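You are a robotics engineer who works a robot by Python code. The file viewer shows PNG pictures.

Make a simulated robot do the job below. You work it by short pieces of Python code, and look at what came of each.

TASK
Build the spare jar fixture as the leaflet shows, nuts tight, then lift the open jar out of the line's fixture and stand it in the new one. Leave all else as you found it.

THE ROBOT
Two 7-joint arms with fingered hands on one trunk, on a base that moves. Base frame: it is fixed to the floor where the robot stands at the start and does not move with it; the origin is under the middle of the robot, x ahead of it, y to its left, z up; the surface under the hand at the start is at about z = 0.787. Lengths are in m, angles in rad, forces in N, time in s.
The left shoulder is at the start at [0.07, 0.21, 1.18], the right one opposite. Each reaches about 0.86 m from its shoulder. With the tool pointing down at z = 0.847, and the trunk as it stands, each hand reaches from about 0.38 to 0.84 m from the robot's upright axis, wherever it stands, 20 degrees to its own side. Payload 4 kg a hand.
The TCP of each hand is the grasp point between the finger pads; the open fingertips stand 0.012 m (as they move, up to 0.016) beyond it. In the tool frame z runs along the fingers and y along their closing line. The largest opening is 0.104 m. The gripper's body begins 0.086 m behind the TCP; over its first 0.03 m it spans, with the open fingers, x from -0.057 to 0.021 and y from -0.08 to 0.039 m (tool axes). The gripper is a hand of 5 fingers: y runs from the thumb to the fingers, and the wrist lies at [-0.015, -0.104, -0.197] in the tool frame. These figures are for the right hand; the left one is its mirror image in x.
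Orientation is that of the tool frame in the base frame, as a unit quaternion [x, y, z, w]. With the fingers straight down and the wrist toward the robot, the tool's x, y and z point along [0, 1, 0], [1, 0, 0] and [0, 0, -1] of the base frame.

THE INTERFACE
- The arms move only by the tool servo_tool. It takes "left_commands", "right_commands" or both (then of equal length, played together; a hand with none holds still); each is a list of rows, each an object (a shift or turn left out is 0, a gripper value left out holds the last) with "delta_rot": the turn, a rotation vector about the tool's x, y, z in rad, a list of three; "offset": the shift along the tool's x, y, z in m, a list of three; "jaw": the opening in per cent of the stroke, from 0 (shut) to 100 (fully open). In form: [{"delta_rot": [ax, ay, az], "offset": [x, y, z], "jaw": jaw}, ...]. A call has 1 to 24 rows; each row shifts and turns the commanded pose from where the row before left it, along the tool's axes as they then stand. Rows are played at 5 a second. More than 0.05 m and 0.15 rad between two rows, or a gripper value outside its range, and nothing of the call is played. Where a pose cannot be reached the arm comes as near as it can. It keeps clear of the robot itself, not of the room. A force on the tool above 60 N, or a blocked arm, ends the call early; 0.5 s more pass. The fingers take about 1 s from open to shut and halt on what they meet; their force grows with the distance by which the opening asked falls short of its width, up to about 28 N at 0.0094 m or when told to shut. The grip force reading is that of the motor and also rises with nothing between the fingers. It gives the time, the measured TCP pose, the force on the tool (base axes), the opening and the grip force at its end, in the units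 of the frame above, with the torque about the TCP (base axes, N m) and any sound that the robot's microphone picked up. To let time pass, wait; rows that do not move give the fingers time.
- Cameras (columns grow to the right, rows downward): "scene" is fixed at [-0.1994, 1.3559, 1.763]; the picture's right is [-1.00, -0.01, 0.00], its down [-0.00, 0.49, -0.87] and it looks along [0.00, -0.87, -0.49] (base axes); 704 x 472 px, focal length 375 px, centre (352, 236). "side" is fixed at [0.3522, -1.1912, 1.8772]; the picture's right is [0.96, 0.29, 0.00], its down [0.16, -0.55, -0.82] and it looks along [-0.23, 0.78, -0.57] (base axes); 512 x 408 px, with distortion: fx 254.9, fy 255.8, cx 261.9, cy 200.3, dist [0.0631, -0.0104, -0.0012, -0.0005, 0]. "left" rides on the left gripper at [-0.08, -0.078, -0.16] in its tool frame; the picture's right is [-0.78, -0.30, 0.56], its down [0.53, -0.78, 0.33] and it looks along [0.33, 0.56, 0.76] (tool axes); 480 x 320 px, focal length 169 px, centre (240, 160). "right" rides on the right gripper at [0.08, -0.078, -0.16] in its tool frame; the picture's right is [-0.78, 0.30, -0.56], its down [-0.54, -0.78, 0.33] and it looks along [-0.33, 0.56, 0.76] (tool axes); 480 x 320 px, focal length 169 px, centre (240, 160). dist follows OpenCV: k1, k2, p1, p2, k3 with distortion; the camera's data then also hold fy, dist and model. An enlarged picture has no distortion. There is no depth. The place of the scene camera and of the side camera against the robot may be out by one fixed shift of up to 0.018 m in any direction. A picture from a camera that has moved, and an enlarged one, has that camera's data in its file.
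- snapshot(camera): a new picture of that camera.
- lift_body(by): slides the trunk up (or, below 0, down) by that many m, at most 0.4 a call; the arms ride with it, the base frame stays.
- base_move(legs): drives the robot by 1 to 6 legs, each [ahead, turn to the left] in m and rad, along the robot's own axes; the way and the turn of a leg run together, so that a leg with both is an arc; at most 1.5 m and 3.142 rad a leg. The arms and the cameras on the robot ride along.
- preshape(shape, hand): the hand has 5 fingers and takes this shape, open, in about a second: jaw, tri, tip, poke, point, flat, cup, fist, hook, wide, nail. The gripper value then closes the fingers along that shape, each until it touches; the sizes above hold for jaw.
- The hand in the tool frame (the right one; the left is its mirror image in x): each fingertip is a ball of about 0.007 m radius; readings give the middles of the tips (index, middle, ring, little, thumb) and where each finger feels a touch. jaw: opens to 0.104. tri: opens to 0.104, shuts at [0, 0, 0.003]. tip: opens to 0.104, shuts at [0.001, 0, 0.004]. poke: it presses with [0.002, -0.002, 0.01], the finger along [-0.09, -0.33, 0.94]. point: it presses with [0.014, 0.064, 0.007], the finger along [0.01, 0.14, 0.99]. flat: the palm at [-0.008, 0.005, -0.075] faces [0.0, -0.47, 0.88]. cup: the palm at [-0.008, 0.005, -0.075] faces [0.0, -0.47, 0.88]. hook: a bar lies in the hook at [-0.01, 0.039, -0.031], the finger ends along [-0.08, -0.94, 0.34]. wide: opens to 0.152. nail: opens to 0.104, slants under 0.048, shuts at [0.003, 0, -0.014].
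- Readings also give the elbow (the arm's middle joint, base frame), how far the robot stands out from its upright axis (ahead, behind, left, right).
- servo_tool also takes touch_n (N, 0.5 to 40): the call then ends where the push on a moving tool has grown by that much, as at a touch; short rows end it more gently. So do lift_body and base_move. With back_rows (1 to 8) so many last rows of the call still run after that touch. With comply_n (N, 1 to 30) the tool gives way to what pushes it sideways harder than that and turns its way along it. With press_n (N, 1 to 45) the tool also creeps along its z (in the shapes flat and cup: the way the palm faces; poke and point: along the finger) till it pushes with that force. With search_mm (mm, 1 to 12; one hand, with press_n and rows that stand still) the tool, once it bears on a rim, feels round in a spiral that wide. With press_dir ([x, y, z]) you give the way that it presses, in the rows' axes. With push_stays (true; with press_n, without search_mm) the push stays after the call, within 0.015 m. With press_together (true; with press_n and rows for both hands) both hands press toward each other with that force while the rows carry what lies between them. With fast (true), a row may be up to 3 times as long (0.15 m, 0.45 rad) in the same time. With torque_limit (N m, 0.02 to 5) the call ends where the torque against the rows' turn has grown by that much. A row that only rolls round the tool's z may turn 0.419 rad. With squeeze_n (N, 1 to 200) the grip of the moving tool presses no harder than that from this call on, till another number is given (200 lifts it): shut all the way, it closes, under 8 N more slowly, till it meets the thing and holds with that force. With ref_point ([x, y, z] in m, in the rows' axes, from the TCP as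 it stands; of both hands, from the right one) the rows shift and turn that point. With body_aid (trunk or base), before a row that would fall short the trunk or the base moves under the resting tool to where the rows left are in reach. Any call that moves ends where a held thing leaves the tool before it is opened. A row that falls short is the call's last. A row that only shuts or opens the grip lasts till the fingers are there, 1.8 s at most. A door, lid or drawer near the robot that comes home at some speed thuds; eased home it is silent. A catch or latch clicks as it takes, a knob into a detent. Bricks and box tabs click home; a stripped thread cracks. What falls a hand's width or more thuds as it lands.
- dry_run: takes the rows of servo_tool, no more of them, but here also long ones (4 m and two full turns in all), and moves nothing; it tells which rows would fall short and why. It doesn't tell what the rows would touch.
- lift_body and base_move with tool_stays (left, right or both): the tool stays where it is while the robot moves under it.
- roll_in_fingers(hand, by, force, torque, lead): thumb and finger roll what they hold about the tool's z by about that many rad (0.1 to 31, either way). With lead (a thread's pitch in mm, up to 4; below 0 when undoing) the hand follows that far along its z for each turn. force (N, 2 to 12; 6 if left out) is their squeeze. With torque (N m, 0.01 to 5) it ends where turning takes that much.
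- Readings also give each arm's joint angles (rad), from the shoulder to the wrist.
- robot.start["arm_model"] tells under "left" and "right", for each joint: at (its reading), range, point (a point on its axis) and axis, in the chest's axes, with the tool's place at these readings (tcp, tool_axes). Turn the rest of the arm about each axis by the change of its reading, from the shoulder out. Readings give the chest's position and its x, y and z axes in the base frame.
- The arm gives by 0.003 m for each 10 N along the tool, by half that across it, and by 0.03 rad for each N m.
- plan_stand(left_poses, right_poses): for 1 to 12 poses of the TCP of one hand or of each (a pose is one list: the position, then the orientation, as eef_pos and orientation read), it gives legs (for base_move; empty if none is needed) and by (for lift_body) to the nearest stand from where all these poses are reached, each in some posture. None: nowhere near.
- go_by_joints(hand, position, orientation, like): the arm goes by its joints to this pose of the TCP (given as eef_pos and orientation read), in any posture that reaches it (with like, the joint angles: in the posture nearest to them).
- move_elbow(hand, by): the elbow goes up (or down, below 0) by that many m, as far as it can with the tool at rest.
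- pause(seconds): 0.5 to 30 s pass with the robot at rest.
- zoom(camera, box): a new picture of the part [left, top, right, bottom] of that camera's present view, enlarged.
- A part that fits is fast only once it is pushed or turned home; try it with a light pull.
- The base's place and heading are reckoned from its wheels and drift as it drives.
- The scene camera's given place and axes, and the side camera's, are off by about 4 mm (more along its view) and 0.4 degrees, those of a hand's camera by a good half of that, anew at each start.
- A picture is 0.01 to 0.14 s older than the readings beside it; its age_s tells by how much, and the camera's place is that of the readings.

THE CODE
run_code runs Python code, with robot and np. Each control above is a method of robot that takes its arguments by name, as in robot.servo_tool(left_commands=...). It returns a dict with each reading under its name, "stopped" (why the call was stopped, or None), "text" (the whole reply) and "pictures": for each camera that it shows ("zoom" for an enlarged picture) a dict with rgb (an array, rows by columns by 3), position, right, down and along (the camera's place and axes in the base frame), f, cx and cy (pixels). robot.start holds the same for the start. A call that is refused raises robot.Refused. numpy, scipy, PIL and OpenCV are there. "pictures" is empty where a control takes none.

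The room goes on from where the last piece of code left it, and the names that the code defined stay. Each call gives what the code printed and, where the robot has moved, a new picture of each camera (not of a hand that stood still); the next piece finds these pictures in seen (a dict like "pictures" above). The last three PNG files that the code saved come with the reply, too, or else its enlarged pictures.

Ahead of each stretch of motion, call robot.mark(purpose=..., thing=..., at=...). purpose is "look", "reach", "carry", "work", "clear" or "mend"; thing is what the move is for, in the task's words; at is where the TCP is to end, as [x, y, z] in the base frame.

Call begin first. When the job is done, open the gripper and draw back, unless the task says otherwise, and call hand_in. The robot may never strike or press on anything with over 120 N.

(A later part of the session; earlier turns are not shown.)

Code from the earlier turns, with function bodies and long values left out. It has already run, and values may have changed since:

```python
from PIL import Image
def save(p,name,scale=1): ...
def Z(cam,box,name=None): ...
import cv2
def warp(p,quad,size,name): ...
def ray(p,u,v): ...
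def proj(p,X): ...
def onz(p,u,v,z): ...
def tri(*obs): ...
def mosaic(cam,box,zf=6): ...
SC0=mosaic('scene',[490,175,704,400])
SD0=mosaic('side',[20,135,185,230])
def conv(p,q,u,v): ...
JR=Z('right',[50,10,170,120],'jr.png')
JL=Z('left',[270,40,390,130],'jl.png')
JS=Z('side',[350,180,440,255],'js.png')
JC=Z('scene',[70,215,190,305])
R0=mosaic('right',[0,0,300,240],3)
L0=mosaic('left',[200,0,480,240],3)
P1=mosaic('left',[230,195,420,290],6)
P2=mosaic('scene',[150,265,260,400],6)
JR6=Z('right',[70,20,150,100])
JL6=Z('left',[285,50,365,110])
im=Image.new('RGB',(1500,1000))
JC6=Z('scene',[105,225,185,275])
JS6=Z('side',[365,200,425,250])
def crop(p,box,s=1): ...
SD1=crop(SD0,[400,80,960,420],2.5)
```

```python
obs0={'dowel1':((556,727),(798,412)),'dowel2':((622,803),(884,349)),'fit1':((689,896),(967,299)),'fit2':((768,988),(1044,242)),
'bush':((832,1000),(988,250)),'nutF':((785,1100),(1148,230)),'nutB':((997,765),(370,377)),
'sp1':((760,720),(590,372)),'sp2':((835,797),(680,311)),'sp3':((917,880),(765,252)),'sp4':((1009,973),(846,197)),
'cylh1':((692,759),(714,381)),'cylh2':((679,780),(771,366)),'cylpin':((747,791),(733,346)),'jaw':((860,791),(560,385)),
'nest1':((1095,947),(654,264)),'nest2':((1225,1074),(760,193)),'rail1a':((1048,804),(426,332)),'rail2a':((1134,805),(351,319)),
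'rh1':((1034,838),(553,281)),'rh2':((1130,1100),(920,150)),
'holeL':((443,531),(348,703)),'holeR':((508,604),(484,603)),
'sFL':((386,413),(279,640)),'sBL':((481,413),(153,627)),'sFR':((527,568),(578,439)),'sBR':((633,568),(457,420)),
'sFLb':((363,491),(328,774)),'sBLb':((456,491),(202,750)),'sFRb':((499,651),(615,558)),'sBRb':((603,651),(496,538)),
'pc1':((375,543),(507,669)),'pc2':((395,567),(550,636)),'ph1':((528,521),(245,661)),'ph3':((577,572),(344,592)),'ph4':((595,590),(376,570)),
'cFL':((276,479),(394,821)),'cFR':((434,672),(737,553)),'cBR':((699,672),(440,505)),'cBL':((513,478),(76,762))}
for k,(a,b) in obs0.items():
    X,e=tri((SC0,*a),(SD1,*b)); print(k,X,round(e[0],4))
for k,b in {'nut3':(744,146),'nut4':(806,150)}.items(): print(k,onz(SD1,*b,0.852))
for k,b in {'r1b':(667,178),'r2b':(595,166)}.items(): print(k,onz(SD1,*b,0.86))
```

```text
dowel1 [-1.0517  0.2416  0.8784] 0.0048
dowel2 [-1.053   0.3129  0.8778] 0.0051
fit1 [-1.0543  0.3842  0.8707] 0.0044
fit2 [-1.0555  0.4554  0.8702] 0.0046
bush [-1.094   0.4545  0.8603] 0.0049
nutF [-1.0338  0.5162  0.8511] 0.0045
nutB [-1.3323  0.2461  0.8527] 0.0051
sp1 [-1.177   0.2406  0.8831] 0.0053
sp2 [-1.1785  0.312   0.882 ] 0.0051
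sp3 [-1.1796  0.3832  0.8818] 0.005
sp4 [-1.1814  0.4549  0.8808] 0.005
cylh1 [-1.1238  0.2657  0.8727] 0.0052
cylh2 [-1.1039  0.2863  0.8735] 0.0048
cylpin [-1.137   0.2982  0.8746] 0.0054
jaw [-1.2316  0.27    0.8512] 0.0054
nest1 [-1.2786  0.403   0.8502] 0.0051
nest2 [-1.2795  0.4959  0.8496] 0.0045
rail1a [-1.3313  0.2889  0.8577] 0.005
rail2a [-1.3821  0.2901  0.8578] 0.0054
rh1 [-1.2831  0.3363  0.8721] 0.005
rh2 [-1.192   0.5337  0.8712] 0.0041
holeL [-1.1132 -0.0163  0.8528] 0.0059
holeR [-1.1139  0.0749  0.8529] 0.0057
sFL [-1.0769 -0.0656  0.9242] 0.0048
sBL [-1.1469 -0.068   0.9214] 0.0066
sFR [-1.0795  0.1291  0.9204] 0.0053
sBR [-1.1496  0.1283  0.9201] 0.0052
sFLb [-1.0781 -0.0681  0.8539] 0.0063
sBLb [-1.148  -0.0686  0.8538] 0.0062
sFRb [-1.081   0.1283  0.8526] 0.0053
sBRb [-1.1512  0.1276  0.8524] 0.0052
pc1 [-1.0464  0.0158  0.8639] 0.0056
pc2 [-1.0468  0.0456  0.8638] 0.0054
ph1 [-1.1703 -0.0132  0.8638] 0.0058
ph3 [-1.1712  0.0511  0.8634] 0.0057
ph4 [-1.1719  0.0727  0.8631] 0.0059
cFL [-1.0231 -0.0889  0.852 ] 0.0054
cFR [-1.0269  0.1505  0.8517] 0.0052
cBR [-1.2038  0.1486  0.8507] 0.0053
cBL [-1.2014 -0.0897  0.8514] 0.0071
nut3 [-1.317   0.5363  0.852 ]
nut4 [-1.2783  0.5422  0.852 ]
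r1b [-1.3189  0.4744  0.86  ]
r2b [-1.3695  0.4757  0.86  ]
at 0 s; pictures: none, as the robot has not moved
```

```python
from scipy.spatial.transform import Rotation as Rot, Slerp
from scipy.optimize import least_squares
AM=robot.start['arm_model']
def fk(h,q,full=False):
    m=AM[h]; R=np.eye(3); t=np.zeros(3); pts=[]; axs=[]
    for i in range(7):
        a=np.array(m['axis'][i]); a/=np.linalg.norm(a); p=np.array(m['point'][i])
        pts.append(R@p+t); axs.append(R@a)
        Ri=Rot.from_rotvec(a*(q[i]-m['at'][i])).as_matrix()
        t=t+R@(p-Ri@p); R=R@Ri
    P=R@np.array(m['tcp'])+t; RT=R@np.array(m['tool_axes']).T
    return (P,RT,np.array(pts),np.array(axs)) if full else (P,RT)
def ik(h,P,R,q0,it=60,center=0.05):
    q=np.array(q0,float); rg=np.array(AM[h]['range']); mid=rg.mean(1); half=(rg[:,1]-rg[:,0])/2
    for k in range(it):
        p,r,pts,axs=fk(h,q,True)
        e=np.r_[P-p,0.3*Rot.from_matrix(R@r.T).as_rotvec()]
        J=np.r_[np.cross(axs,p-pts).T,0.3*axs.T]
        Ji=J.T@np.linalg.inv(J@J.T+1e-4*np.eye(6))
        u=(q-mid)/half
        dq=Ji@e-(np.eye(7)-Ji@J)@(center*u**5*3)*(k<it-8)
        dq*=min(1,0.3/max(1e-9,np.abs(dq).max()))
        q=np.clip(q+dq,rg[:,0]+0.02,rg[:,1]-0.02)
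    p,r=fk(h,q)
    return q,np.linalg.norm(P-p)+0.3*np.linalg.norm(Rot.from_matrix(R@r.T).as_rotvec()),np.min(np.minimum(q-rg[:,0],rg[:,1]-q))
def Rz(a): return Rot.from_euler('z',a).as_matrix()
RD0=np.array([[0,1,0],[1,0,0],[0,0,-1.]]).T
def tochest(P,st): return Rz(-st[2])@(np.array(P)-[st[0],st[1],st[3]])
test={'dow1':(-1.052,0.245,0.87),'nutF':(-1.034,0.52,0.86),'nut3':(-1.32,0.545,0.86),'rail2':(-1.382,0.388,0.86),'rh1':(-1.285,0.34,0.86),'rh2':(-1.19,0.537,0.86),'cyl':(-1.115,0.28,0.86),'sFL':(-1.078,-0.068,0.94),'sBL':(-1.148,-0.068,0.94),'rhL':(-1.17,0,0.88),'cylP':(-1.046,0.03,0.88)}
for st in [(-0.62,0.13,np.pi,1.18),(-0.62,0.13,np.pi,1.28),(-0.62,0.2,np.pi,1.24)]:
    print(st)
    for k,P in test.items():
        row={}
        for sg in (1,-1):
            q=AM['right']['at']
            for yaw in np.arange(0,151,30)*sg:
                q,e,mg=ik('right',tochest(P,st),Rz(np.radians(yaw))@RD0,q,it=30)
                row[yaw]='  X ' if e>0.002 else '%.2f'%mg
        print('%6s'%k,' '.join('%d:%s'%(y,row[y]) for y in sorted(row)))
```

```text
(-0.62, 0.13, 3.141592653589793, 1.18)
  dow1 -150:0.32 -120:0.30 -90:0.33 -60:0.33 -30:0.30 0:0.21 30:0.23 60:0.14 90:  X  120:  X  150:  X 
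  nutF -150:0.18 -120:0.14 -90:0.13 -60:0.27 -30:0.23 0:0.30 30:  X  60:  X  90:  X  120:  X  150:  X 
  nut3 -150:  X  -120:  X  -90:0.41 -60:0.69 -30:0.68 0:0.09 30:  X  60:  X  90:  X  120:  X  150:  X 
 rail2 -150:  X  -120:  X  -90:  X  -60:0.16 -30:0.75 0:0.35 30:  X  60:  X  90:  X  120:  X  150:  X 
   rh1 -150:  X  -120:  X  -90:0.35 -60:0.53 -30:0.54 0:0.56 30:  X  60:  X  90:  X  120:  X  150:  X 
   rh2 -150:0.15 -120:0.25 -90:0.35 -60:0.48 -30:0.44 0:0.44 30:  X  60:  X  90:  X  120:  X  150:  X 
   cyl -150:0.24 -120:0.26 -90:0.30 -60:0.33 -30:0.40 0:0.28 30:0.45 60:  X  90:  X  120:  X  150:  X 
   sFL -150:  X  -120:  X  -90:  X  -60:  X  -30:  X  0:0.14 30:0.29 60:0.39 90:  X  120:  X  150:  X 
   sBL -150:  X  -120:  X  -90:  X  -60:  X  -30:  X  0:0.14 30:0.29 60:0.27 90:  X  120:  X  150:  X 
   rhL -150:  X  -120:  X  -90:  X  -60:  X  -30:0.14 0:0.34 30:0.46 60:0.19 90:  X  120:  X  150:  X 
  cylP -150:0.09 -120:  X  -90:  X  -60:0.07 -30:0.19 0:0.39 30:0.48 60:0.61 90:  X  120:  X  150:  X 
(-0.62, 0.13, 3.141592653589793, 1.28)
  dow1 -150:0.36 -120:0.32 -90:0.33 -60:0.33 -30:0.29 0:  X  30:0.12 60:0.31 90:  X  120:  X  150:  X 
  nutF -150:0.30 -120:0.27 -90:0.29 -60:0.13 -30:  X  0:0.09 30:  X  60:  X  90:  X  120:  X  150:  X 
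  nut3 -150:  X  -120:  X  -90:  X  -60:0.64 -30:0.67 0:  X  30:  X  60:  X  90:  X  120:  X  150:  X 
 rail2 -150:  X  -120:  X  -90:  X  -60:  X  -30:0.38 0:0.18 30:  X  60:  X  90:  X  120:  X  150:  X 
   rh1 -150:  X  -120:  X  -90:0.41 -60:0.65 -30:0.43 0:0.44 30:  X  60:  X  90:  X  120:  X  150:  X 
   rh2 -150:0.26 -120:0.38 -90:0.51 -60:0.37 -30:0.28 0:0.54 30:  X  60:  X  90:  X  120:  X  150:  X 
   cyl -150:0.29 -120:0.30 -90:0.34 -60:0.39 -30:0.23 0:0.06 30:0.30 60:0.03 90:  X  120:  X  150:  X 
   sFL -150:  X  -120:  X  -90:  X  -60:  X  -30:  X  0:0.12 30:0.27 60:0.35 90:  X  120:  X  150:  X 
   sBL -150:  X  -120:  X  -90:  X  -60:  X  -30:  X  0:0.11 30:0.26 60:0.29 90:  X  120:  X  150:  X 
   rhL -150:  X  -120:  X  -90:  X  -60:  X  -30:0.09 0:0.29 30:0.42 60:0.18 90:  X  120:  X  150:  X 
  cylP -150:  X  -120:  X  -90:  X  -60:0.07 -30:0.19 0:0.33 30:0.23 60:0.43 90:  X  120:  X  150:  X 
(-0.62, 0.2, 3.141592653589793, 1.24)
  dow1 -150:0.33 -120:0.29 -90:0.31 -60:0.34 -30:0.37 0:0.17 30:0.19 60:0.48 90:  X  120:  X  150:  X 
  nutF -150:0.29 -120:0.25 -90:0.20 -60:0.25 -30:0.04 0:0.12 30:0.22 60:  X  90:  X  120:  X  150:  X 
  nut3 -150:  X  -120:  X  -90:0.09 -60:0.67 -30:0.57 0:0.36 30:  X  60:  X  90:  X  120:  X  150:  X 
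 rail2 -150:  X  -120:  X  -90:  X  -60:  X  -30:0.52 0:0.48 30:  X  60:  X  90:  X  120:  X  150:  X 
   rh1 -150:  X  -120:  X  -90:0.26 -60:0.55 -30:0.52 0:0.45 30:0.23 60:  X  90:  X  120:  X  150:  X 
   rh2 -150:0.20 -120:0.29 -90:0.39 -60:0.45 -30:0.29 0:0.47 30:  X  60:  X  90:  X  120:  X  150:  X 
   cyl -150:0.25 -120:0.26 -90:0.31 -60:0.37 -30:0.44 0:0.17 30:0.32 60:0.21 90:  X  120:  X  150:  X 
   sFL -150:  X  -120:  X  -90:  X  -60:  X  -30:  X  0:  X  30:0.07 60:0.17 90:  X  120:  X  150:  X 
   sBL -150:  X  -120:  X  -90:  X  -60:  X  -30:  X  0:  X  30:0.05 60:0.12 90:  X  120:  X  150:  X 
   rhL -150:  X  -120:  X  -90:  X  -60:  X  -30:  X  0:0.08 30:0.23 60:0.13 90:  X  120:  X  150:  X 
  cylP -150:  X  -120:  X  -90:  X  -60:  X  -30:  X  0:0.18 30:0.33 60:0.43 90:  X  120:  X  150:  X
at 0 s; pictures: none, as the robot has not moved
```

```python
def sub(p,u,v,z): return onz(p,u,v,z)
def ang(a,b): d=b-a; return np.degrees(np.arctan2(d[1],d[0])), np.linalg.norm(d[:2])
A=crop(SC0,[620,700,1130,930],3); save(A,'a.png')
B=crop(SC0,[980,900,1283,1200],3); save(B,'b.png')
rng=np.random.default_rng(0)
def best(h,P,R,n=10):
    rg=np.array(AM[h]['range']); b=None
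    for i in range(n):
        q0=AM[h]['at'] if i==0 else rg[:,0]+(rg[:,1]-rg[:,0])*rng.uniform(0.15,0.85,7)
        q,e,mg=ik(h,P,R,q0,it=35)
        if e<0.002 and (b is None or mg>b[1]): b=(q,mg)
        if b is not None and b[1]>0.25: break
    return b
for st in [(-0.62,0.10,np.pi,1.2),(-0.62,0.10,np.pi,1.36)]:
  for h in ['right']:
    print(st,h)
    for k in ['rh1','rh2','rhL']:
        row={}
        for yaw in np.arange(-180,180,30):
            b=best(h,tochest(test[k],st),Rz(np.radians(yaw))@RD0,6)
            row[yaw]='  X ' if b is None else '%.2f'%b[1]
        print('%6s'%k,' '.join('%d:%s'%(y,row[y]) for y in sorted(row)))
```

```text
(-0.62, 0.1, 3.141592653589793, 1.2) right
   rh1 -180:  X  -150:  X  -120:  X  -90:0.34 -60:0.53 -30:0.48 0:0.58 30:0.71 60:0.68 90:0.29 120:  X  150:  X 
   rh2 -180:  X  -150:0.38 -120:0.33 -90:0.36 -60:0.43 -30:0.43 0:0.36 30:0.41 60:0.39 90:0.52 120:  X  150:  X 
   rhL -180:  X  -150:  X  -120:  X  -90:  X  -60:0.05 -30:0.23 0:0.41 30:0.55 60:0.45 90:0.49 120:0.34 150:  X 
(-0.62, 0.1, 3.141592653589793, 1.36) right
   rh1 -180:  X  -150:  X  -120:  X  -90:  X  -60:0.55 -30:0.36 0:0.44 30:0.50 60:  X  90:  X  120:  X  150:  X 
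   rh2 -180:  X  -150:  X  -120:0.48 -90:0.55 -60:0.31 -30:0.25 0:0.51 30:0.72 60:0.42 90:  X  120:  X  150:  X 
   rhL -180:  X  -150:  X  -120:  X  -90:  X  -60:  X  -30:0.12 0:0.31 30:0.31 60:0.49 90:0.38 120:  X  150:  X
at 0 s; pictures: a.png, b.png
```

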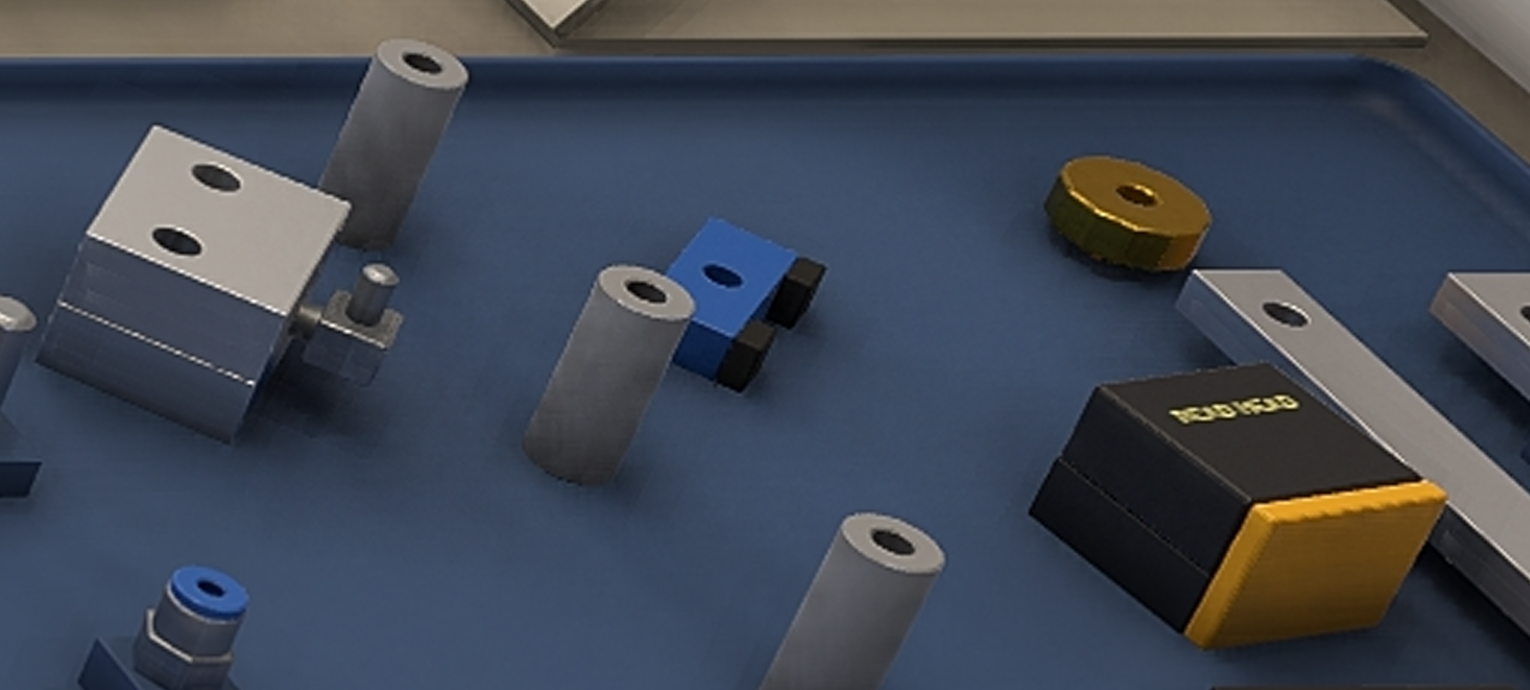

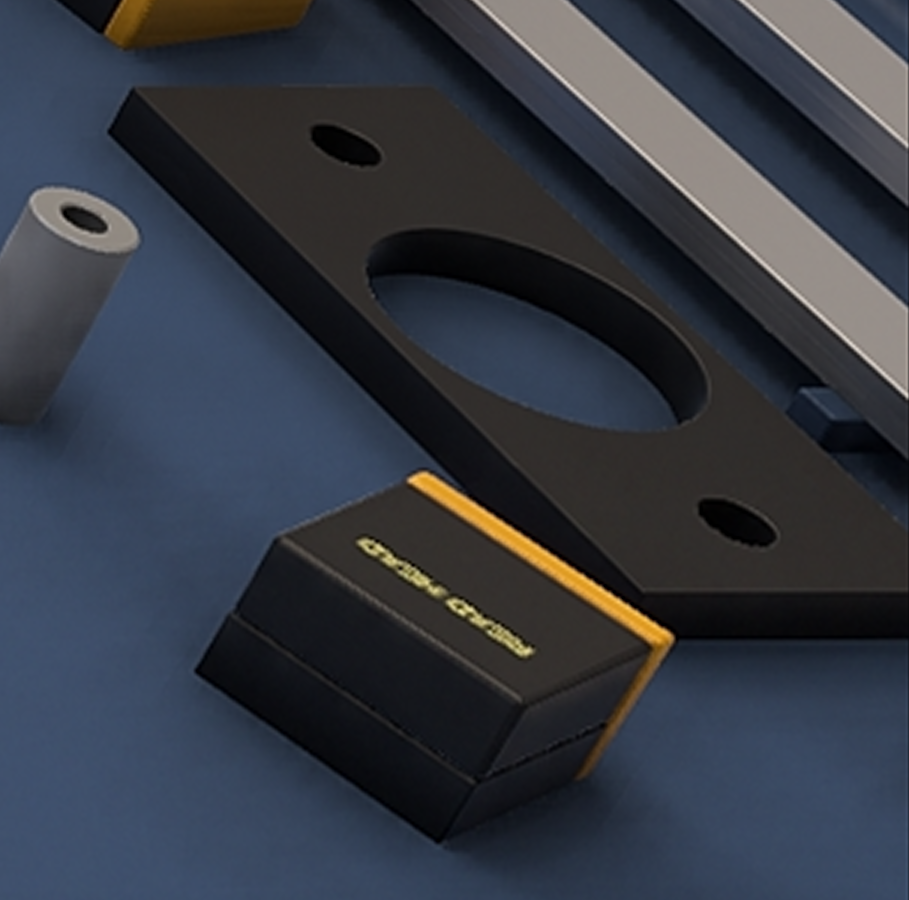

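```python
zt=0.873
print('rh1 front edge',ang(onz(A,1253,503,zt),onz(A,1425,480,zt)),'side',ang(onz(A,1100,387,zt),onz(A,1253,503,zt)),'back',ang(onz(A,1100,387,zt),onz(A,1270,364,zt)))
print('rh2 back edge',ang(onz(B,277,540,zt),onz(B,523,703,zt)),'side',ang(onz(B,523,703,zt),onz(B,652,642,zt)))
print('cyl side',ang(onz(A,87,234,zt),onz(A,288,315,zt)),'back',ang(onz(A,87,234,zt),onz(A,156,126,zt)))
print('jaw side',ang(onz(A,717,219,.851),onz(A,797,256,.851)),'front',ang(onz(A,733,337,.851),onz(A,797,256,.851)))
print('nest',ang(onz(B,134,88,.85),onz(B,645,591,.85)),ang(onz(B,134,88,.85),onz(B,437,87,.85)))
def yawrange(h,P,st,qs,y0):
    q,e,mg=ik(h,tochest(P,st),Rz(np.radians(y0))@RD0,qs,it=60)
    if e>0.002: return None
    out=[]
    for sg in (-1,1):
        y=y0; qq=q
        while abs(y)<200:
            q2,e,mg=ik(h,tochest(P,st),Rz(np.radians(y+sg*6))@RD0,qq,it=16)
            if e>0.002: break
            y+=sg*6; qq=q2
        out.append(y)
    return out,q
qA=AM['right']['at']; qB=np.array(qA); qB[4]+=np.pi; qB[5]*=-1; qB[6]+=np.pi
for st in [(-0.62,0.10,np.pi,1.2),(-0.64,0.05,np.pi,1.2),(-0.64,0.10,np.pi,1.1)]:
    print(st)
    for k in ['rh1','rh2','rhL','sFL','nutF','nut3','dow1']:
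        a=yawrange('right',test[k],st,qA,0 if k in('rhL','sFL') else -30); b=yawrange('right',test[k],st,qB,60 if k in('rhL','sFL') else 24)
        print(k,'A',a,'B',b)
```

```text
rh1 front edge (np.float64(-169.97974440674557), np.float64(0.0385979761469629)) side (np.float64(100.43829442906953), np.float64(0.03397572710671384)) back (np.float64(-169.65924194643307), np.float64(0.03907608551962414))
rh2 back edge (np.float64(113.07577906387851), np.float64(0.038649614557021365)) side (np.float64(-157.36591505349446), np.float64(0.0345071427582918))
cyl side (np.float64(136.38784699575197), np.float64(0.03597555208277148)) back (np.float64(-134.3426660668735), np.float64(0.04856236833607847))
jaw side (np.float64(127.00991917191992), np.float64(0.014783313158460057)) front (np.float64(-139.4167612196804), np.float64(0.03920793523744036))
nest (np.float64(90.34697103702301), np.float64(0.12441513897613028)) (np.float64(-179.43018199011044), np.float64(0.05814978570905577))
(-0.62, 0.1, 3.141592653589793, 1.2)
rh1 A ([-108, 24], array([ 1.4311,  0.6086, -1.7981,  1.3864, -2.3181,  1.168 , -1.5649])) B ([-108, 90], array([ 0.9955,  0.7123, -1.0554,  1.3193,  1.0748, -0.9256,  0.0954]))
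rh2 A ([-168, 6], array([ 1.0798,  1.1793, -1.3771,  1.6648, -2.4132,  1.0484, -1.8802])) B ([-168, 108], array([ 0.7498,  1.176 , -0.8915,  1.4231,  1.5127, -0.8141, -0.3531]))
rhL A ([-60, 60], array([ 1.5327, -0.0062, -1.9098,  1.4668, -2.2587,  1.2468, -1.4301])) B ([-66, 138], array([ 1.1069,  0.1999, -1.2973,  1.4239,  1.03  , -1.0181,  0.1071]))
sFL A ([-30, 78], array([ 1.7004, -0.2031, -1.8753,  1.5905, -2.0859,  1.4139, -1.2279])) B ([-36, 162], array([ 1.2402,  0.0926, -1.4071,  1.6625,  0.9479, -1.151 ,  0.5127]))
nutF A ([-204, 18], array([ 0.5405,  1.5458, -1.0595,  2.2065, -2.6258,  1.0649, -1.5727])) B ([-132, 198], array([ 0.4984,  1.6702, -1.0496,  1.9787,  1.4914, -0.389 , -0.097 ]))
nut3 A ([-90, -6], array([ 1.355 ,  0.8018, -1.6657,  1.0062, -2.1292,  0.8537, -2.1228])) B ([-90, 30], array([ 1.0939,  0.6788, -0.8114,  0.592 ,  1.4405, -0.9963, -0.7713]))
dow1 A ([-204, 60], array([ 1.5619,  0.58  , -2.0601,  2.227 , -2.3885,  1.6188, -0.8211])) B ([-36, 204], array([ 0.7689,  0.9625, -1.1742,  2.2794,  0.5765, -1.1855,  0.8733]))
(-0.64, 0.05, 3.141592653589793, 1.2)
rh1 A ([-126, 18], array([ 1.3849,  0.7606, -1.7312,  1.4842, -2.3647,  1.1574, -1.6211])) B ([-126, 96], array([ 0.9484,  0.8344, -1.0209,  1.3722,  1.1577, -0.903 ,  0.0117]))
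rh2 A ([-168, 0], array([ 0.9673,  1.2799, -1.2658,  1.6448, -2.3666,  0.9601, -1.9878])) B ([-168, 96], array([ 0.6732,  1.242 , -0.8232,  1.3551,  1.6633, -0.8172, -0.5392]))
rhL A ([-108, 60], array([ 1.5451,  0.1482, -1.9223,  1.6787, -2.3166,  1.2792, -1.3728])) B ([-108, 168], array([ 1.0608,  0.3583, -1.2688,  1.6094,  1.0256, -1.0425,  0.1186]))
sFL A ([-60, 78], array([ 1.7509, -0.0815, -1.9126,  1.8162, -2.0991,  1.4217, -1.1224])) B ([-66, 204], array([ 1.2053,  0.2442, -1.3873,  1.8607,  0.9321, -1.1885,  0.5407]))
nutF A ([-204, 120], array([ 0.5714,  1.6934, -1.1688,  2.159 , -2.6169,  0.858 , -1.5756])) B ([-138, 192], array([ 0.6661,  1.7452, -1.2653,  1.8893,  1.9238, -0.362 , -0.5704]))
nut3 A ([-90, -12], array([ 1.3243,  0.8964, -1.621 ,  1.0081, -2.0908,  0.8102, -2.2309])) B ([-90, 30], array([ 1.1046,  0.7145, -0.7561,  0.4841,  1.485 , -1.0409, -0.9274]))
dow1 A ([-204, 48], array([ 1.4374,  0.8129, -1.9685,  2.3417, -2.5313,  1.6584, -0.9567])) B ([-36, 204], array([ 0.6598,  1.1573, -1.0911,  2.3413,  0.6177, -1.0541,  0.8174]))
(-0.64, 0.1, 3.141592653589793, 1.1)
rh1 A ([-132, 24], array([ 1.6092,  0.6989, -1.7574,  1.5763, -2.1969,  1.3366, -1.6122])) B ([-126, 114], array([ 1.1404,  0.8126, -1.0486,  1.5141,  1.1448, -1.1106,  0.1962]))
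rh2 A ([-168, 6], array([ 1.2033,  1.2898, -1.2665,  1.832 , -2.2632,  1.2491, -1.9863])) B ([-162, 120], array([ 0.8615,  1.3107, -0.8337,  1.5947,  1.5498, -0.9881, -0.2444]))
rhL A ([-72, 66], array([ 1.7576,  0.0247, -1.8421,  1.6109, -2.0547,  1.3357, -1.4334])) B ([-72, 156], array([ 1.3022,  0.2383, -1.2956,  1.5818,  1.154 , -1.1483,  0.25  ]))
sFL A ([-30, 78], array([ 1.9741, -0.1883, -1.7824,  1.6566, -1.8245,  1.4312, -1.2536])) B ([-36, 174], array([ 1.5142,  0.0936, -1.4004,  1.741 ,  1.1748, -1.2076,  0.6296]))
nutF A ([-84, 12], array([ 0.6583,  1.756 , -0.9141,  2.3713, -2.3156,  1.13  , -1.6956])) B ([-78, 174], array([ 0.7975,  1.8628, -1.0997,  2.1262,  1.7193, -0.5881, -0.1865]))
nut3 A ([-108, 0], array([ 1.5034,  0.9345, -1.5981,  1.2356, -2.1096,  1.0723, -2.1563])) B ([-108, 48], array([ 1.1667,  0.8569, -0.8643,  0.9216,  1.4329, -1.1407, -0.5268]))
dow1 A ([-204, 54], array([ 1.8977,  0.5861, -2.0305,  2.3862, -2.0608,  1.6282, -0.7978])) B ([-78, 204], array([ 1.1024,  1.0249, -1.1993,  2.4474,  0.8667, -1.3461,  0.9626]))
at 0 s; pictures: none, as the robot has not moved
```

```python
S1=mosaic('side',[290,130,470,330],4); save(S1,'s1.png')
S2=mosaic('scene',[60,120,290,300],4); save(S2,'s2.png')
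```

```text
at 0 s; pictures: s1.png, s2.png
```

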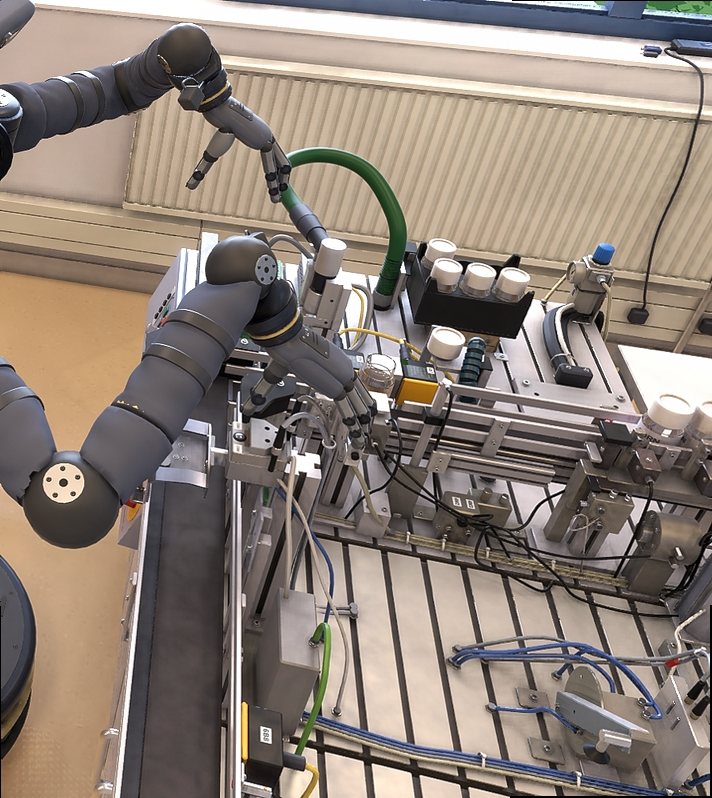

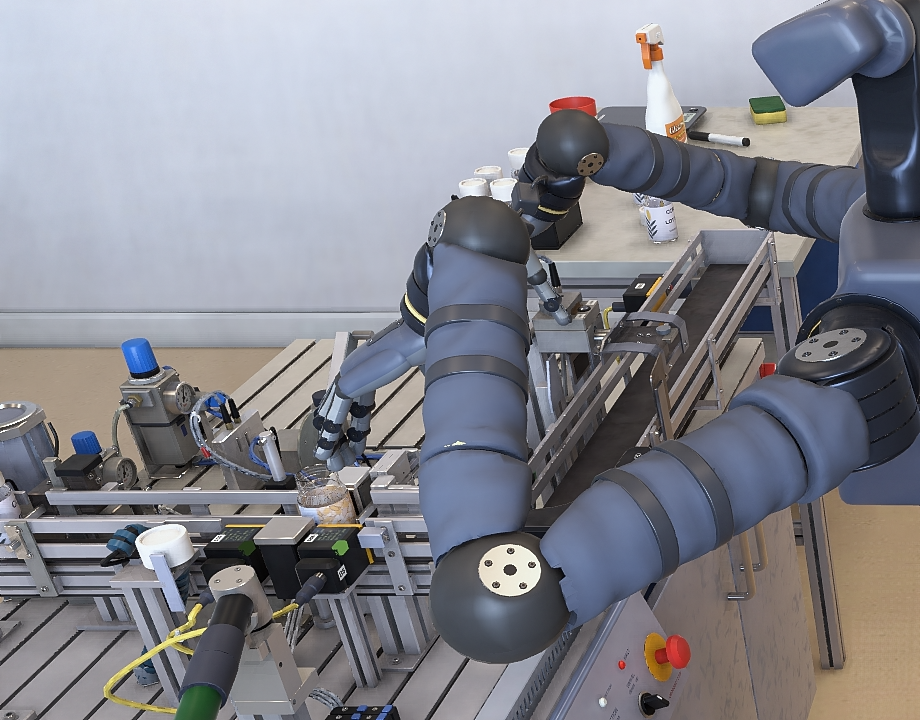

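```python
print('block',tri((S2,565,308),(S1,258,438)))
print('shield',tri((S2,640,320),(S1,185,480)), tri((S2,630,343),(S1,190,425)))
rp=robot.start['pictures']['right']
print(tri((rp,245,270),(S1,240,437)), tri((rp,205,293),(S1,210,450)))
print('thumb',proj(S1,[0.486,-0.204,1.0675]),proj(S2,[0.486,-0.204,1.0675]),'lthumb',proj(S1,[0.391,0.2113,1.1295]))
```

```text
block (array([ 0.5096, -0.2543,  1.0649]), [0.002990494678064281, 0.002990494678064325])
shield (array([ 0.441 , -0.3041,  1.0275]), [0.0058347997820061386, 0.005834799782006129]) (array([ 0.4335, -0.2236,  1.0357]), [0.0013902813884588998, 0.00139028138845899])
(array([ 0.4828, -0.2511,  1.0564]), [0.005753327642407781, 0.005753327642407798]) (array([ 0.4533, -0.2361,  1.0162]), [0.008648139423144519, 0.008648139423144404])
thumb [240.2061 402.9208] [572.2075 324.3452] lthumb [186.9173 177.9768]
at 0 s; pictures: none, as the robot has not moved
```

```python
ST={'r':robot.start}
CMD={}
def upd(r):
    if r is not None and 'right_eef_pos' in r: ST['r']=r
    return r
def pose(h,r=None):
    r=r or ST['r']; return np.array(r[h+'_eef_pos'],float),Rot.from_quat(r[h+'_orientation']).as_matrix()
def yawof(R): return np.degrees(np.arctan2(R[1,1],R[0,1]))
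def RD(y): return Rz(np.radians(y))@RD0     # y: base-frame heading of the closing line (thumb to fingers)
def path(P0,R0,wps,vmax=0.04,wmax=0.12,blend=0.03,nmin=1):
    # corner-rounded path, eased at both ends
    Ps=[P0]+[np.array(w[0],float) for w in wps]; Rs=[R0]
    for w in wps: Rs.append(w[1] if len(w)>1 and w[1] is not None else Rs[-1])
    D=[];Q=[]
    for i in range(len(wps)):
        rv=Rot.from_matrix(Rs[i].T@Rs[i+1]).as_rotvec()
        n=max(2,int(max(np.linalg.norm(Ps[i+1]-Ps[i])/0.002,np.linalg.norm(rv)/0.006)))
        for t in np.arange(n)/n:
            D.append(Ps[i]+(Ps[i+1]-Ps[i])*t); Q.append(Rs[i]@Rot.from_rotvec(rv*t).as_matrix())
    D.append(Ps[-1]);Q.append(Rs[-1]); D=np.array(D); Q=np.array(Q); N=len(D)
    k=int(blend/0.002)
    if k>0 and len(wps)>1:
        D2=D.copy();Q2=Q.copy()
        for i in range(N):
            m=min(k,i//2,(N-1-i)//2)
            D2[i]=D[i-m:i+m+1].mean(0)
            U,_,V=np.linalg.svd(Q[i-m:i+m+1].mean(0)); Q2[i]=U@V
        D,Q=D2,Q2
    rr=Rot.from_matrix(Q)
    ds=np.maximum(np.linalg.norm(np.diff(D,axis=0),axis=1)/vmax,(rr[:-1].inv()*rr[1:]).magnitude()/wmax)+1e-9
    s=np.r_[0,np.cumsum(ds)]; S=s[-1]
    n=max(nmin,int(np.ceil(S+(1.6 if S>1 else 0.0))))
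    w=np.ones(n)
    if n>=5: w[0]=0.45;w[-1]=0.3;w[-2]=0.7
    elif n>=3: w[0]=0.7;w[-1]=0.5
    t=np.cumsum(w)/w.sum()*S; t[-1]=S
    sl=Slerp(s,rr)
    return [(np.array([np.interp(x,s,D[:,j]) for j in range(3)]),sl(min(x,S)).as_matrix()) for x in t]
def torows(P0,R0,pts,jaw=None,j0=None):
    rows=[];P,R=P0,R0
    for i,(p,r) in enumerate(pts):
        row={'offset':[float(x) for x in R.T@(p-P)],'delta_rot':[float(x) for x in Rot.from_matrix(R.T@r).as_rotvec()]}
        if jaw is not None and i==0: row['jaw']=float(jaw)
        rows.append(row);P,R=p,r
    return rows
def brief(r,h='right'):
    P,R=pose(h,r)
    tilt=np.degrees(np.arccos(np.clip(-R[2,2],-1,1)))
    print(f"t={r['time']:.1f} {h} P={P} yaw={yawof(R)%360:.2f} tilt={tilt:.2f} F={r[h+'_ft_force']} M={r[h+'_moment']} w={r[h+'_gripper_width']} g={r[h+'_grip_force']} stop={r['stopped']}")
def extra(r):
    keys=[k for k in r.keys() if k not in('text','pictures','stopped')]
    return [l for l in r['text'].split('\n') if not any(l.startswith(k+':') for k in robot.start.keys())]
def go(h,wps,jaw=None,dry=False,quiet=False,start=None,**kw):
    pk={k:kw.pop(k) for k in('vmax','wmax','blend','nmin') if k in kw}
    P0,R0=start or pose(h)
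    pts=path(P0,R0,wps,**pk); rows=torows(P0,R0,pts,jaw)
    if dry:
        if len(rows)>24:
            pts=pts[1::2]+[pts[-1]]; rows=torows(P0,R0,pts[-24:])
        r=robot.dry_run(**{h+'_commands':rows}); print(len(rows),r['text'][:900]); return r
    for i in range(0,len(rows),24):
        r=upd(robot.servo_tool(**{h+'_commands':rows[i:i+24]},**kw))
        if r['stopped']: break
    if not quiet:
        brief(r,h); P,R=pose(h)
        print('   err mm',(P-pts[-1][0])*1000,'rot deg',np.degrees(Rot.from_matrix(R@pts[-1][1].T).as_rotvec()),extra(r))
    return r
robot.mark(purpose='clear',thing='swivel post of the line',at=[0.47,-0.19,1.15])
r=go('right',[([0.545,-0.197,1.125],None),([0.47,-0.19,1.15],RD(0))])
print(r['text'])
```

```text
t=1.5 right P=[ 0.4699 -0.1901  1.1494] yaw=0.00 tilt=0.16 F=[0.0, 0.2, 0.5] M=[-0.02, -0.02, -0.01] w=0.1035 g=0.1 stop=None
   err mm [-0.1 -0.1 -0.6] rot deg [ 0.1621 -0.     -0.    ] ["right joints allow a turn about the tool's z of: [5.411, -0.873]"]
time: 1.5
left_eef_pos: [0.4506, 0.2112, 1.1308]
left_orientation: [0.707, 0.707, 0.0, 0.001]
left_ft_force: [0.0, 0.2, 1.1]
left_moment: [0.0, -0.03, 0.0]
left_gripper_width: 0.1041
left_grip_force: 0.0
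left_shape: jaw
left_fingertips: [[-0.0063, 0.0576, 0.0026], [0.0109, 0.0592, 0.0042], [0.0277, 0.0601, -0.0003], [0.0432, 0.0567, -0.0194], [-0.0005, -0.0597, 0.0016]]
left_joint angles: [1.377, 0.97, -0.773, 2.25, 1.257, -1.878, 1.047]
left_elbow: [0.2655, 0.4752, 1.1605]
right_eef_pos: [0.4699, -0.1901, 1.1494]
right_orientation: [0.707, 0.707, 0.001, -0.001]
right_ft_force: [0.0, 0.2, 0.5]
right_moment: [-0.02, -0.02, -0.01]
right_gripper_width: 0.1035
right_grip_force: 0.1
right_shape: jaw
right_fingertips: [[0.0064, 0.0588, 0.0032], [-0.0113, 0.0587, 0.0039], [-0.0284, 0.0592, 0.0003], [-0.0432, 0.0568, -0.0195], [-0.0002, -0.0588, 0.0018]]
right_joint angles: [1.669, 0.855, -1.086, 2.149, -1.841, 1.801, -1.967]
right_elbow: [0.2991, -0.4806, 1.2162]
right joints allow a turn about the tool's z of: [5.411, -0.873]
trunk travel left (down, up): [-0.675, 0.265]
robot x, y, heading: [0.0003, -0.0156, 0.004]
stands out: [0.546, 0.27, 0.566, 0.537]
chest position: [0.0004, -0.0159, 1.1826]
chest axes: [[1.0, 0.0001, 0.0001], [-0.0001, 1.0, 0.0], [-0.0001, 0.0, 1.0]]
at 2 s; pictures: scene, right, side
```

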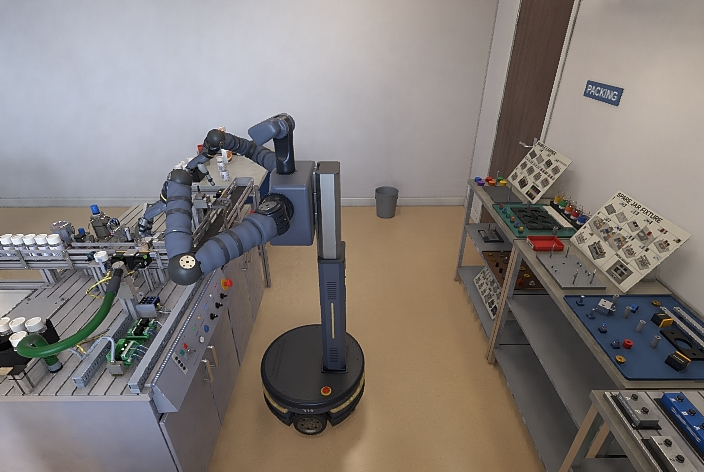

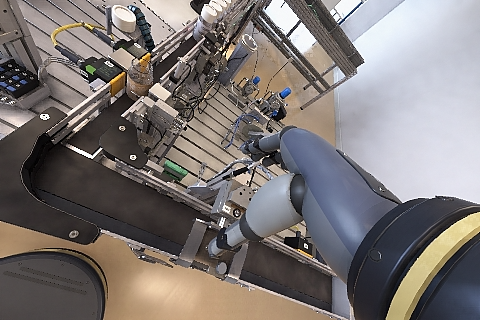

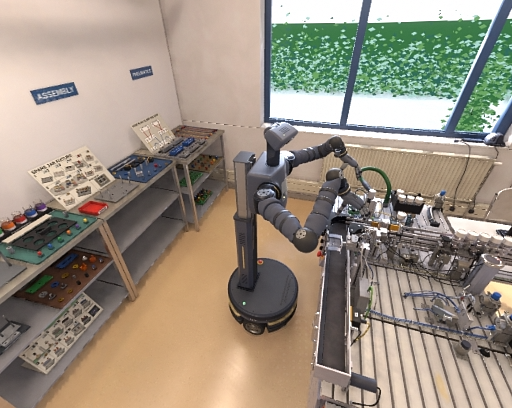

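```python
R1=mosaic('right',[60,0,260,160],6)
robot.mark(purpose='reach',thing='dowels of the spare jar fixture',at=[-1.10,0.245,1.15])
r=upd(robot.base_move(legs=[[-0.638,-0.274],[0,-(np.pi-0.27)]]))
print(r['text'])
```

```text
time: 12.0
left_eef_pos: [-1.0698, -0.1665, 1.1304]
left_orientation: [0.722, -0.692, 0.0, -0.001]
left_ft_force: [-0.6, 0.2, 0.2]
left_moment: [0.01, 0.02, 0.0]
left_gripper_width: 0.1041
left_grip_force: 0.1
left_shape: jaw
left_fingertips: [[-0.0063, 0.0576, 0.0026], [0.0109, 0.0592, 0.0042], [0.0277, 0.0601, -0.0003], [0.0432, 0.0567, -0.0194], [-0.0005, -0.0597, 0.0016]]
left_joint angles: [1.377, 0.97, -0.771, 2.25, 1.257, -1.88, 1.047]
left_elbow: [-0.8767, -0.4178, 1.1614]
right_eef_pos: [-1.1079, 0.2351, 1.1491]
right_orientation: [0.722, -0.692, 0.0, -0.001]
right_ft_force: [-0.5, 0.2, 1.0]
right_moment: [-0.01, -0.02, -0.01]
right_gripper_width: 0.1035
right_grip_force: 0.0
right_shape: jaw
right_fingertips: [[0.0064, 0.0588, 0.0032], [-0.0113, 0.0587, 0.0039], [-0.0284, 0.0592, 0.0003], [-0.0432, 0.0568, -0.0195], [-0.0002, -0.0588, 0.0018]]
right_joint angles: [1.667, 0.857, -1.084, 2.149, -1.84, 1.801, -1.969]
right_elbow: [-0.948, 0.53, 1.2134]
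trunk travel left (down, up): [-0.677, 0.263]
robot x, y, heading: [-0.6284, 0.0805, -3.102]
stands out: [0.547, 0.27, 0.567, 0.537]
chest position: [-0.6298, 0.0783, 1.1823]
chest axes: [[-0.9991, -0.0423, -0.0004], [0.0423, -0.9991, -0.0002], [-0.0004, -0.0002, 1.0]]
at 12 s; pictures: scene, right, left, side, 076_zoom.png, 077_zoom.png, 078_zoom.png
```

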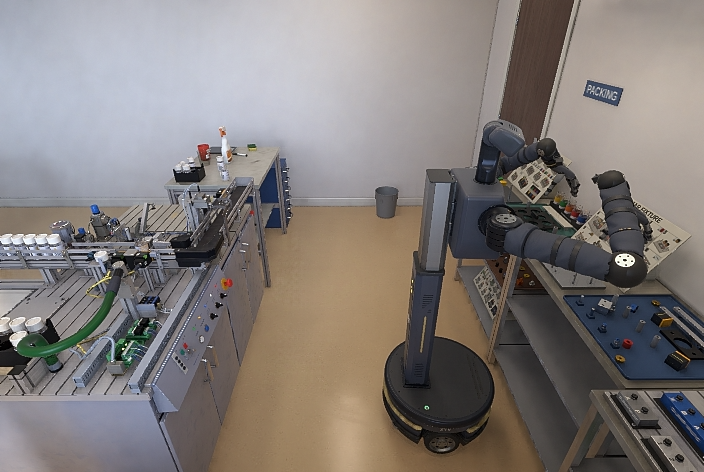

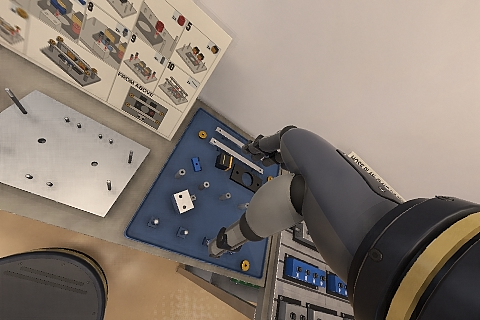

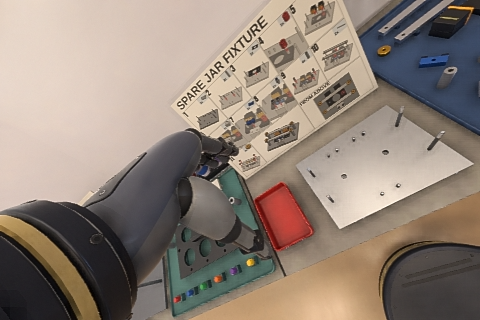

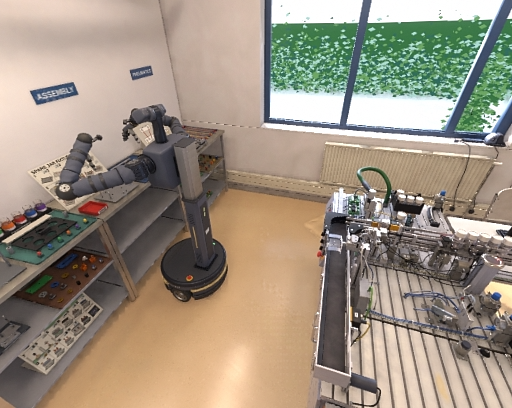

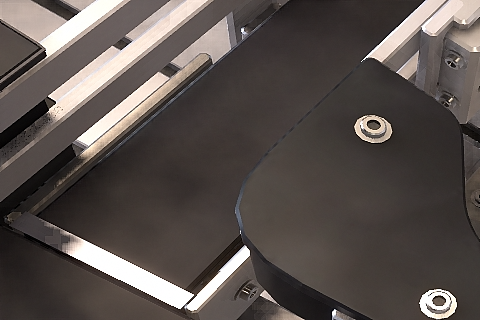

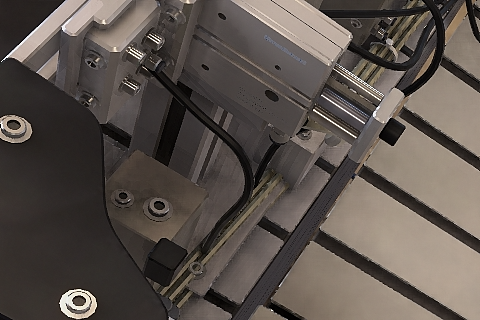

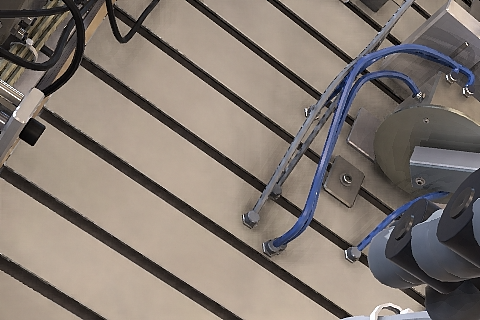

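```python
def mosaic(cam,box,zf=6):
    W,H={'scene':(704,472),'side':(512,408)}.get(cam,(480,320))
    w,h=W/zf,H/zf
    l,t,r,b=box
    nx=1 if r-l<=w else int(np.ceil((r-l-w)/(w*0.92)))+1; ny=1 if b-t<=h else int(np.ceil((b-t-h)/(h*0.92)))+1
    tiles=[]
    for j in range(ny):
        for i in range(nx):
            x0=((l+r-w)/2 if nx==1 else l+i*(r-l-w)/(nx-1)); y0=((t+b-h)/2 if ny==1 else t+j*(b-t-h)/(ny-1))
            x0=min(max(x0,0),W-w); y0=min(max(y0,0),H-h)
            tiles.append(Z(cam,[x0,y0,x0+w,y0+h]))
    if len(tiles)==1: out=dict(tiles[0]); out['cam']=cam; out['st']=ST['r']; return out
    f=tiles[0]['f']
    L=min(-q['cx']*f/q['f'] for q in tiles); T=min(-q['cy']*f/q['f'] for q in tiles)
    Rr=max((q['rgb'].shape[1]-q['cx'])*f/q['f'] for q in tiles); B=max((q['rgb'].shape[0]-q['cy'])*f/q['f'] for q in tiles)
    OW,OH=int(Rr-L),int(B-T)
    acc=np.zeros((OH,OW,3),np.float32); wt=np.zeros((OH,OW,1),np.float32)
    for q in tiles:
        s=f/q['f']
        M=np.float32([[s,0,-q['cx']*s-L+0.5*(s-1)],[0,s,-q['cy']*s-T+0.5*(s-1)]])
        hh,ww=q['rgb'].shape[:2]
        m=np.minimum(np.minimum(np.arange(ww)+1,ww-np.arange(ww))[None,:],np.minimum(np.arange(hh)+1,hh-np.arange(hh))[:,None]).clip(0,20).astype(np.float32)**2
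        a=cv2.warpAffine(q['rgb'].astype(np.float32),M,(OW,OH),flags=cv2.INTER_CUBIC,borderMode=cv2.BORDER_REPLICATE)
        m=cv2.warpAffine(m,M,(OW,OH))[...,None]
        acc+=a*m; wt+=m
    out=dict(tiles[0]); out['rgb']=(acc/np.maximum(wt,1e-6)).clip(0,255).astype(np.uint8); out['cx']=-L; out['cy']=-T; out['cam']=cam; out['st']=ST['r']
    return out
RA=mosaic('right',[0,80,290,290]); LA=mosaic('left',[285,0,480,240])
print({k:v for k,v in RA.items() if k not in('rgb','st')},RA['rgb'].shape,LA['rgb'].shape)
save(RA,'ra.png'); save(LA,'la.png')
```

```text
{'position': array([-1.0261,  0.1572,  1.3095]), 'right': array([-0.3305,  0.7618,  0.5572]), 'down': array([ 0.7531,  0.5687, -0.3308]), 'along': array([-0.5689,  0.3103, -0.7616]), 'f': 1014.6, 'cx': 1440.0, 'cy': 480.1, 'age_s': 0.032, 'cam': 'right'} (1260, 1740, 3) (1440, 1170, 3)
at 12 s; pictures: ra.png, la.png
```

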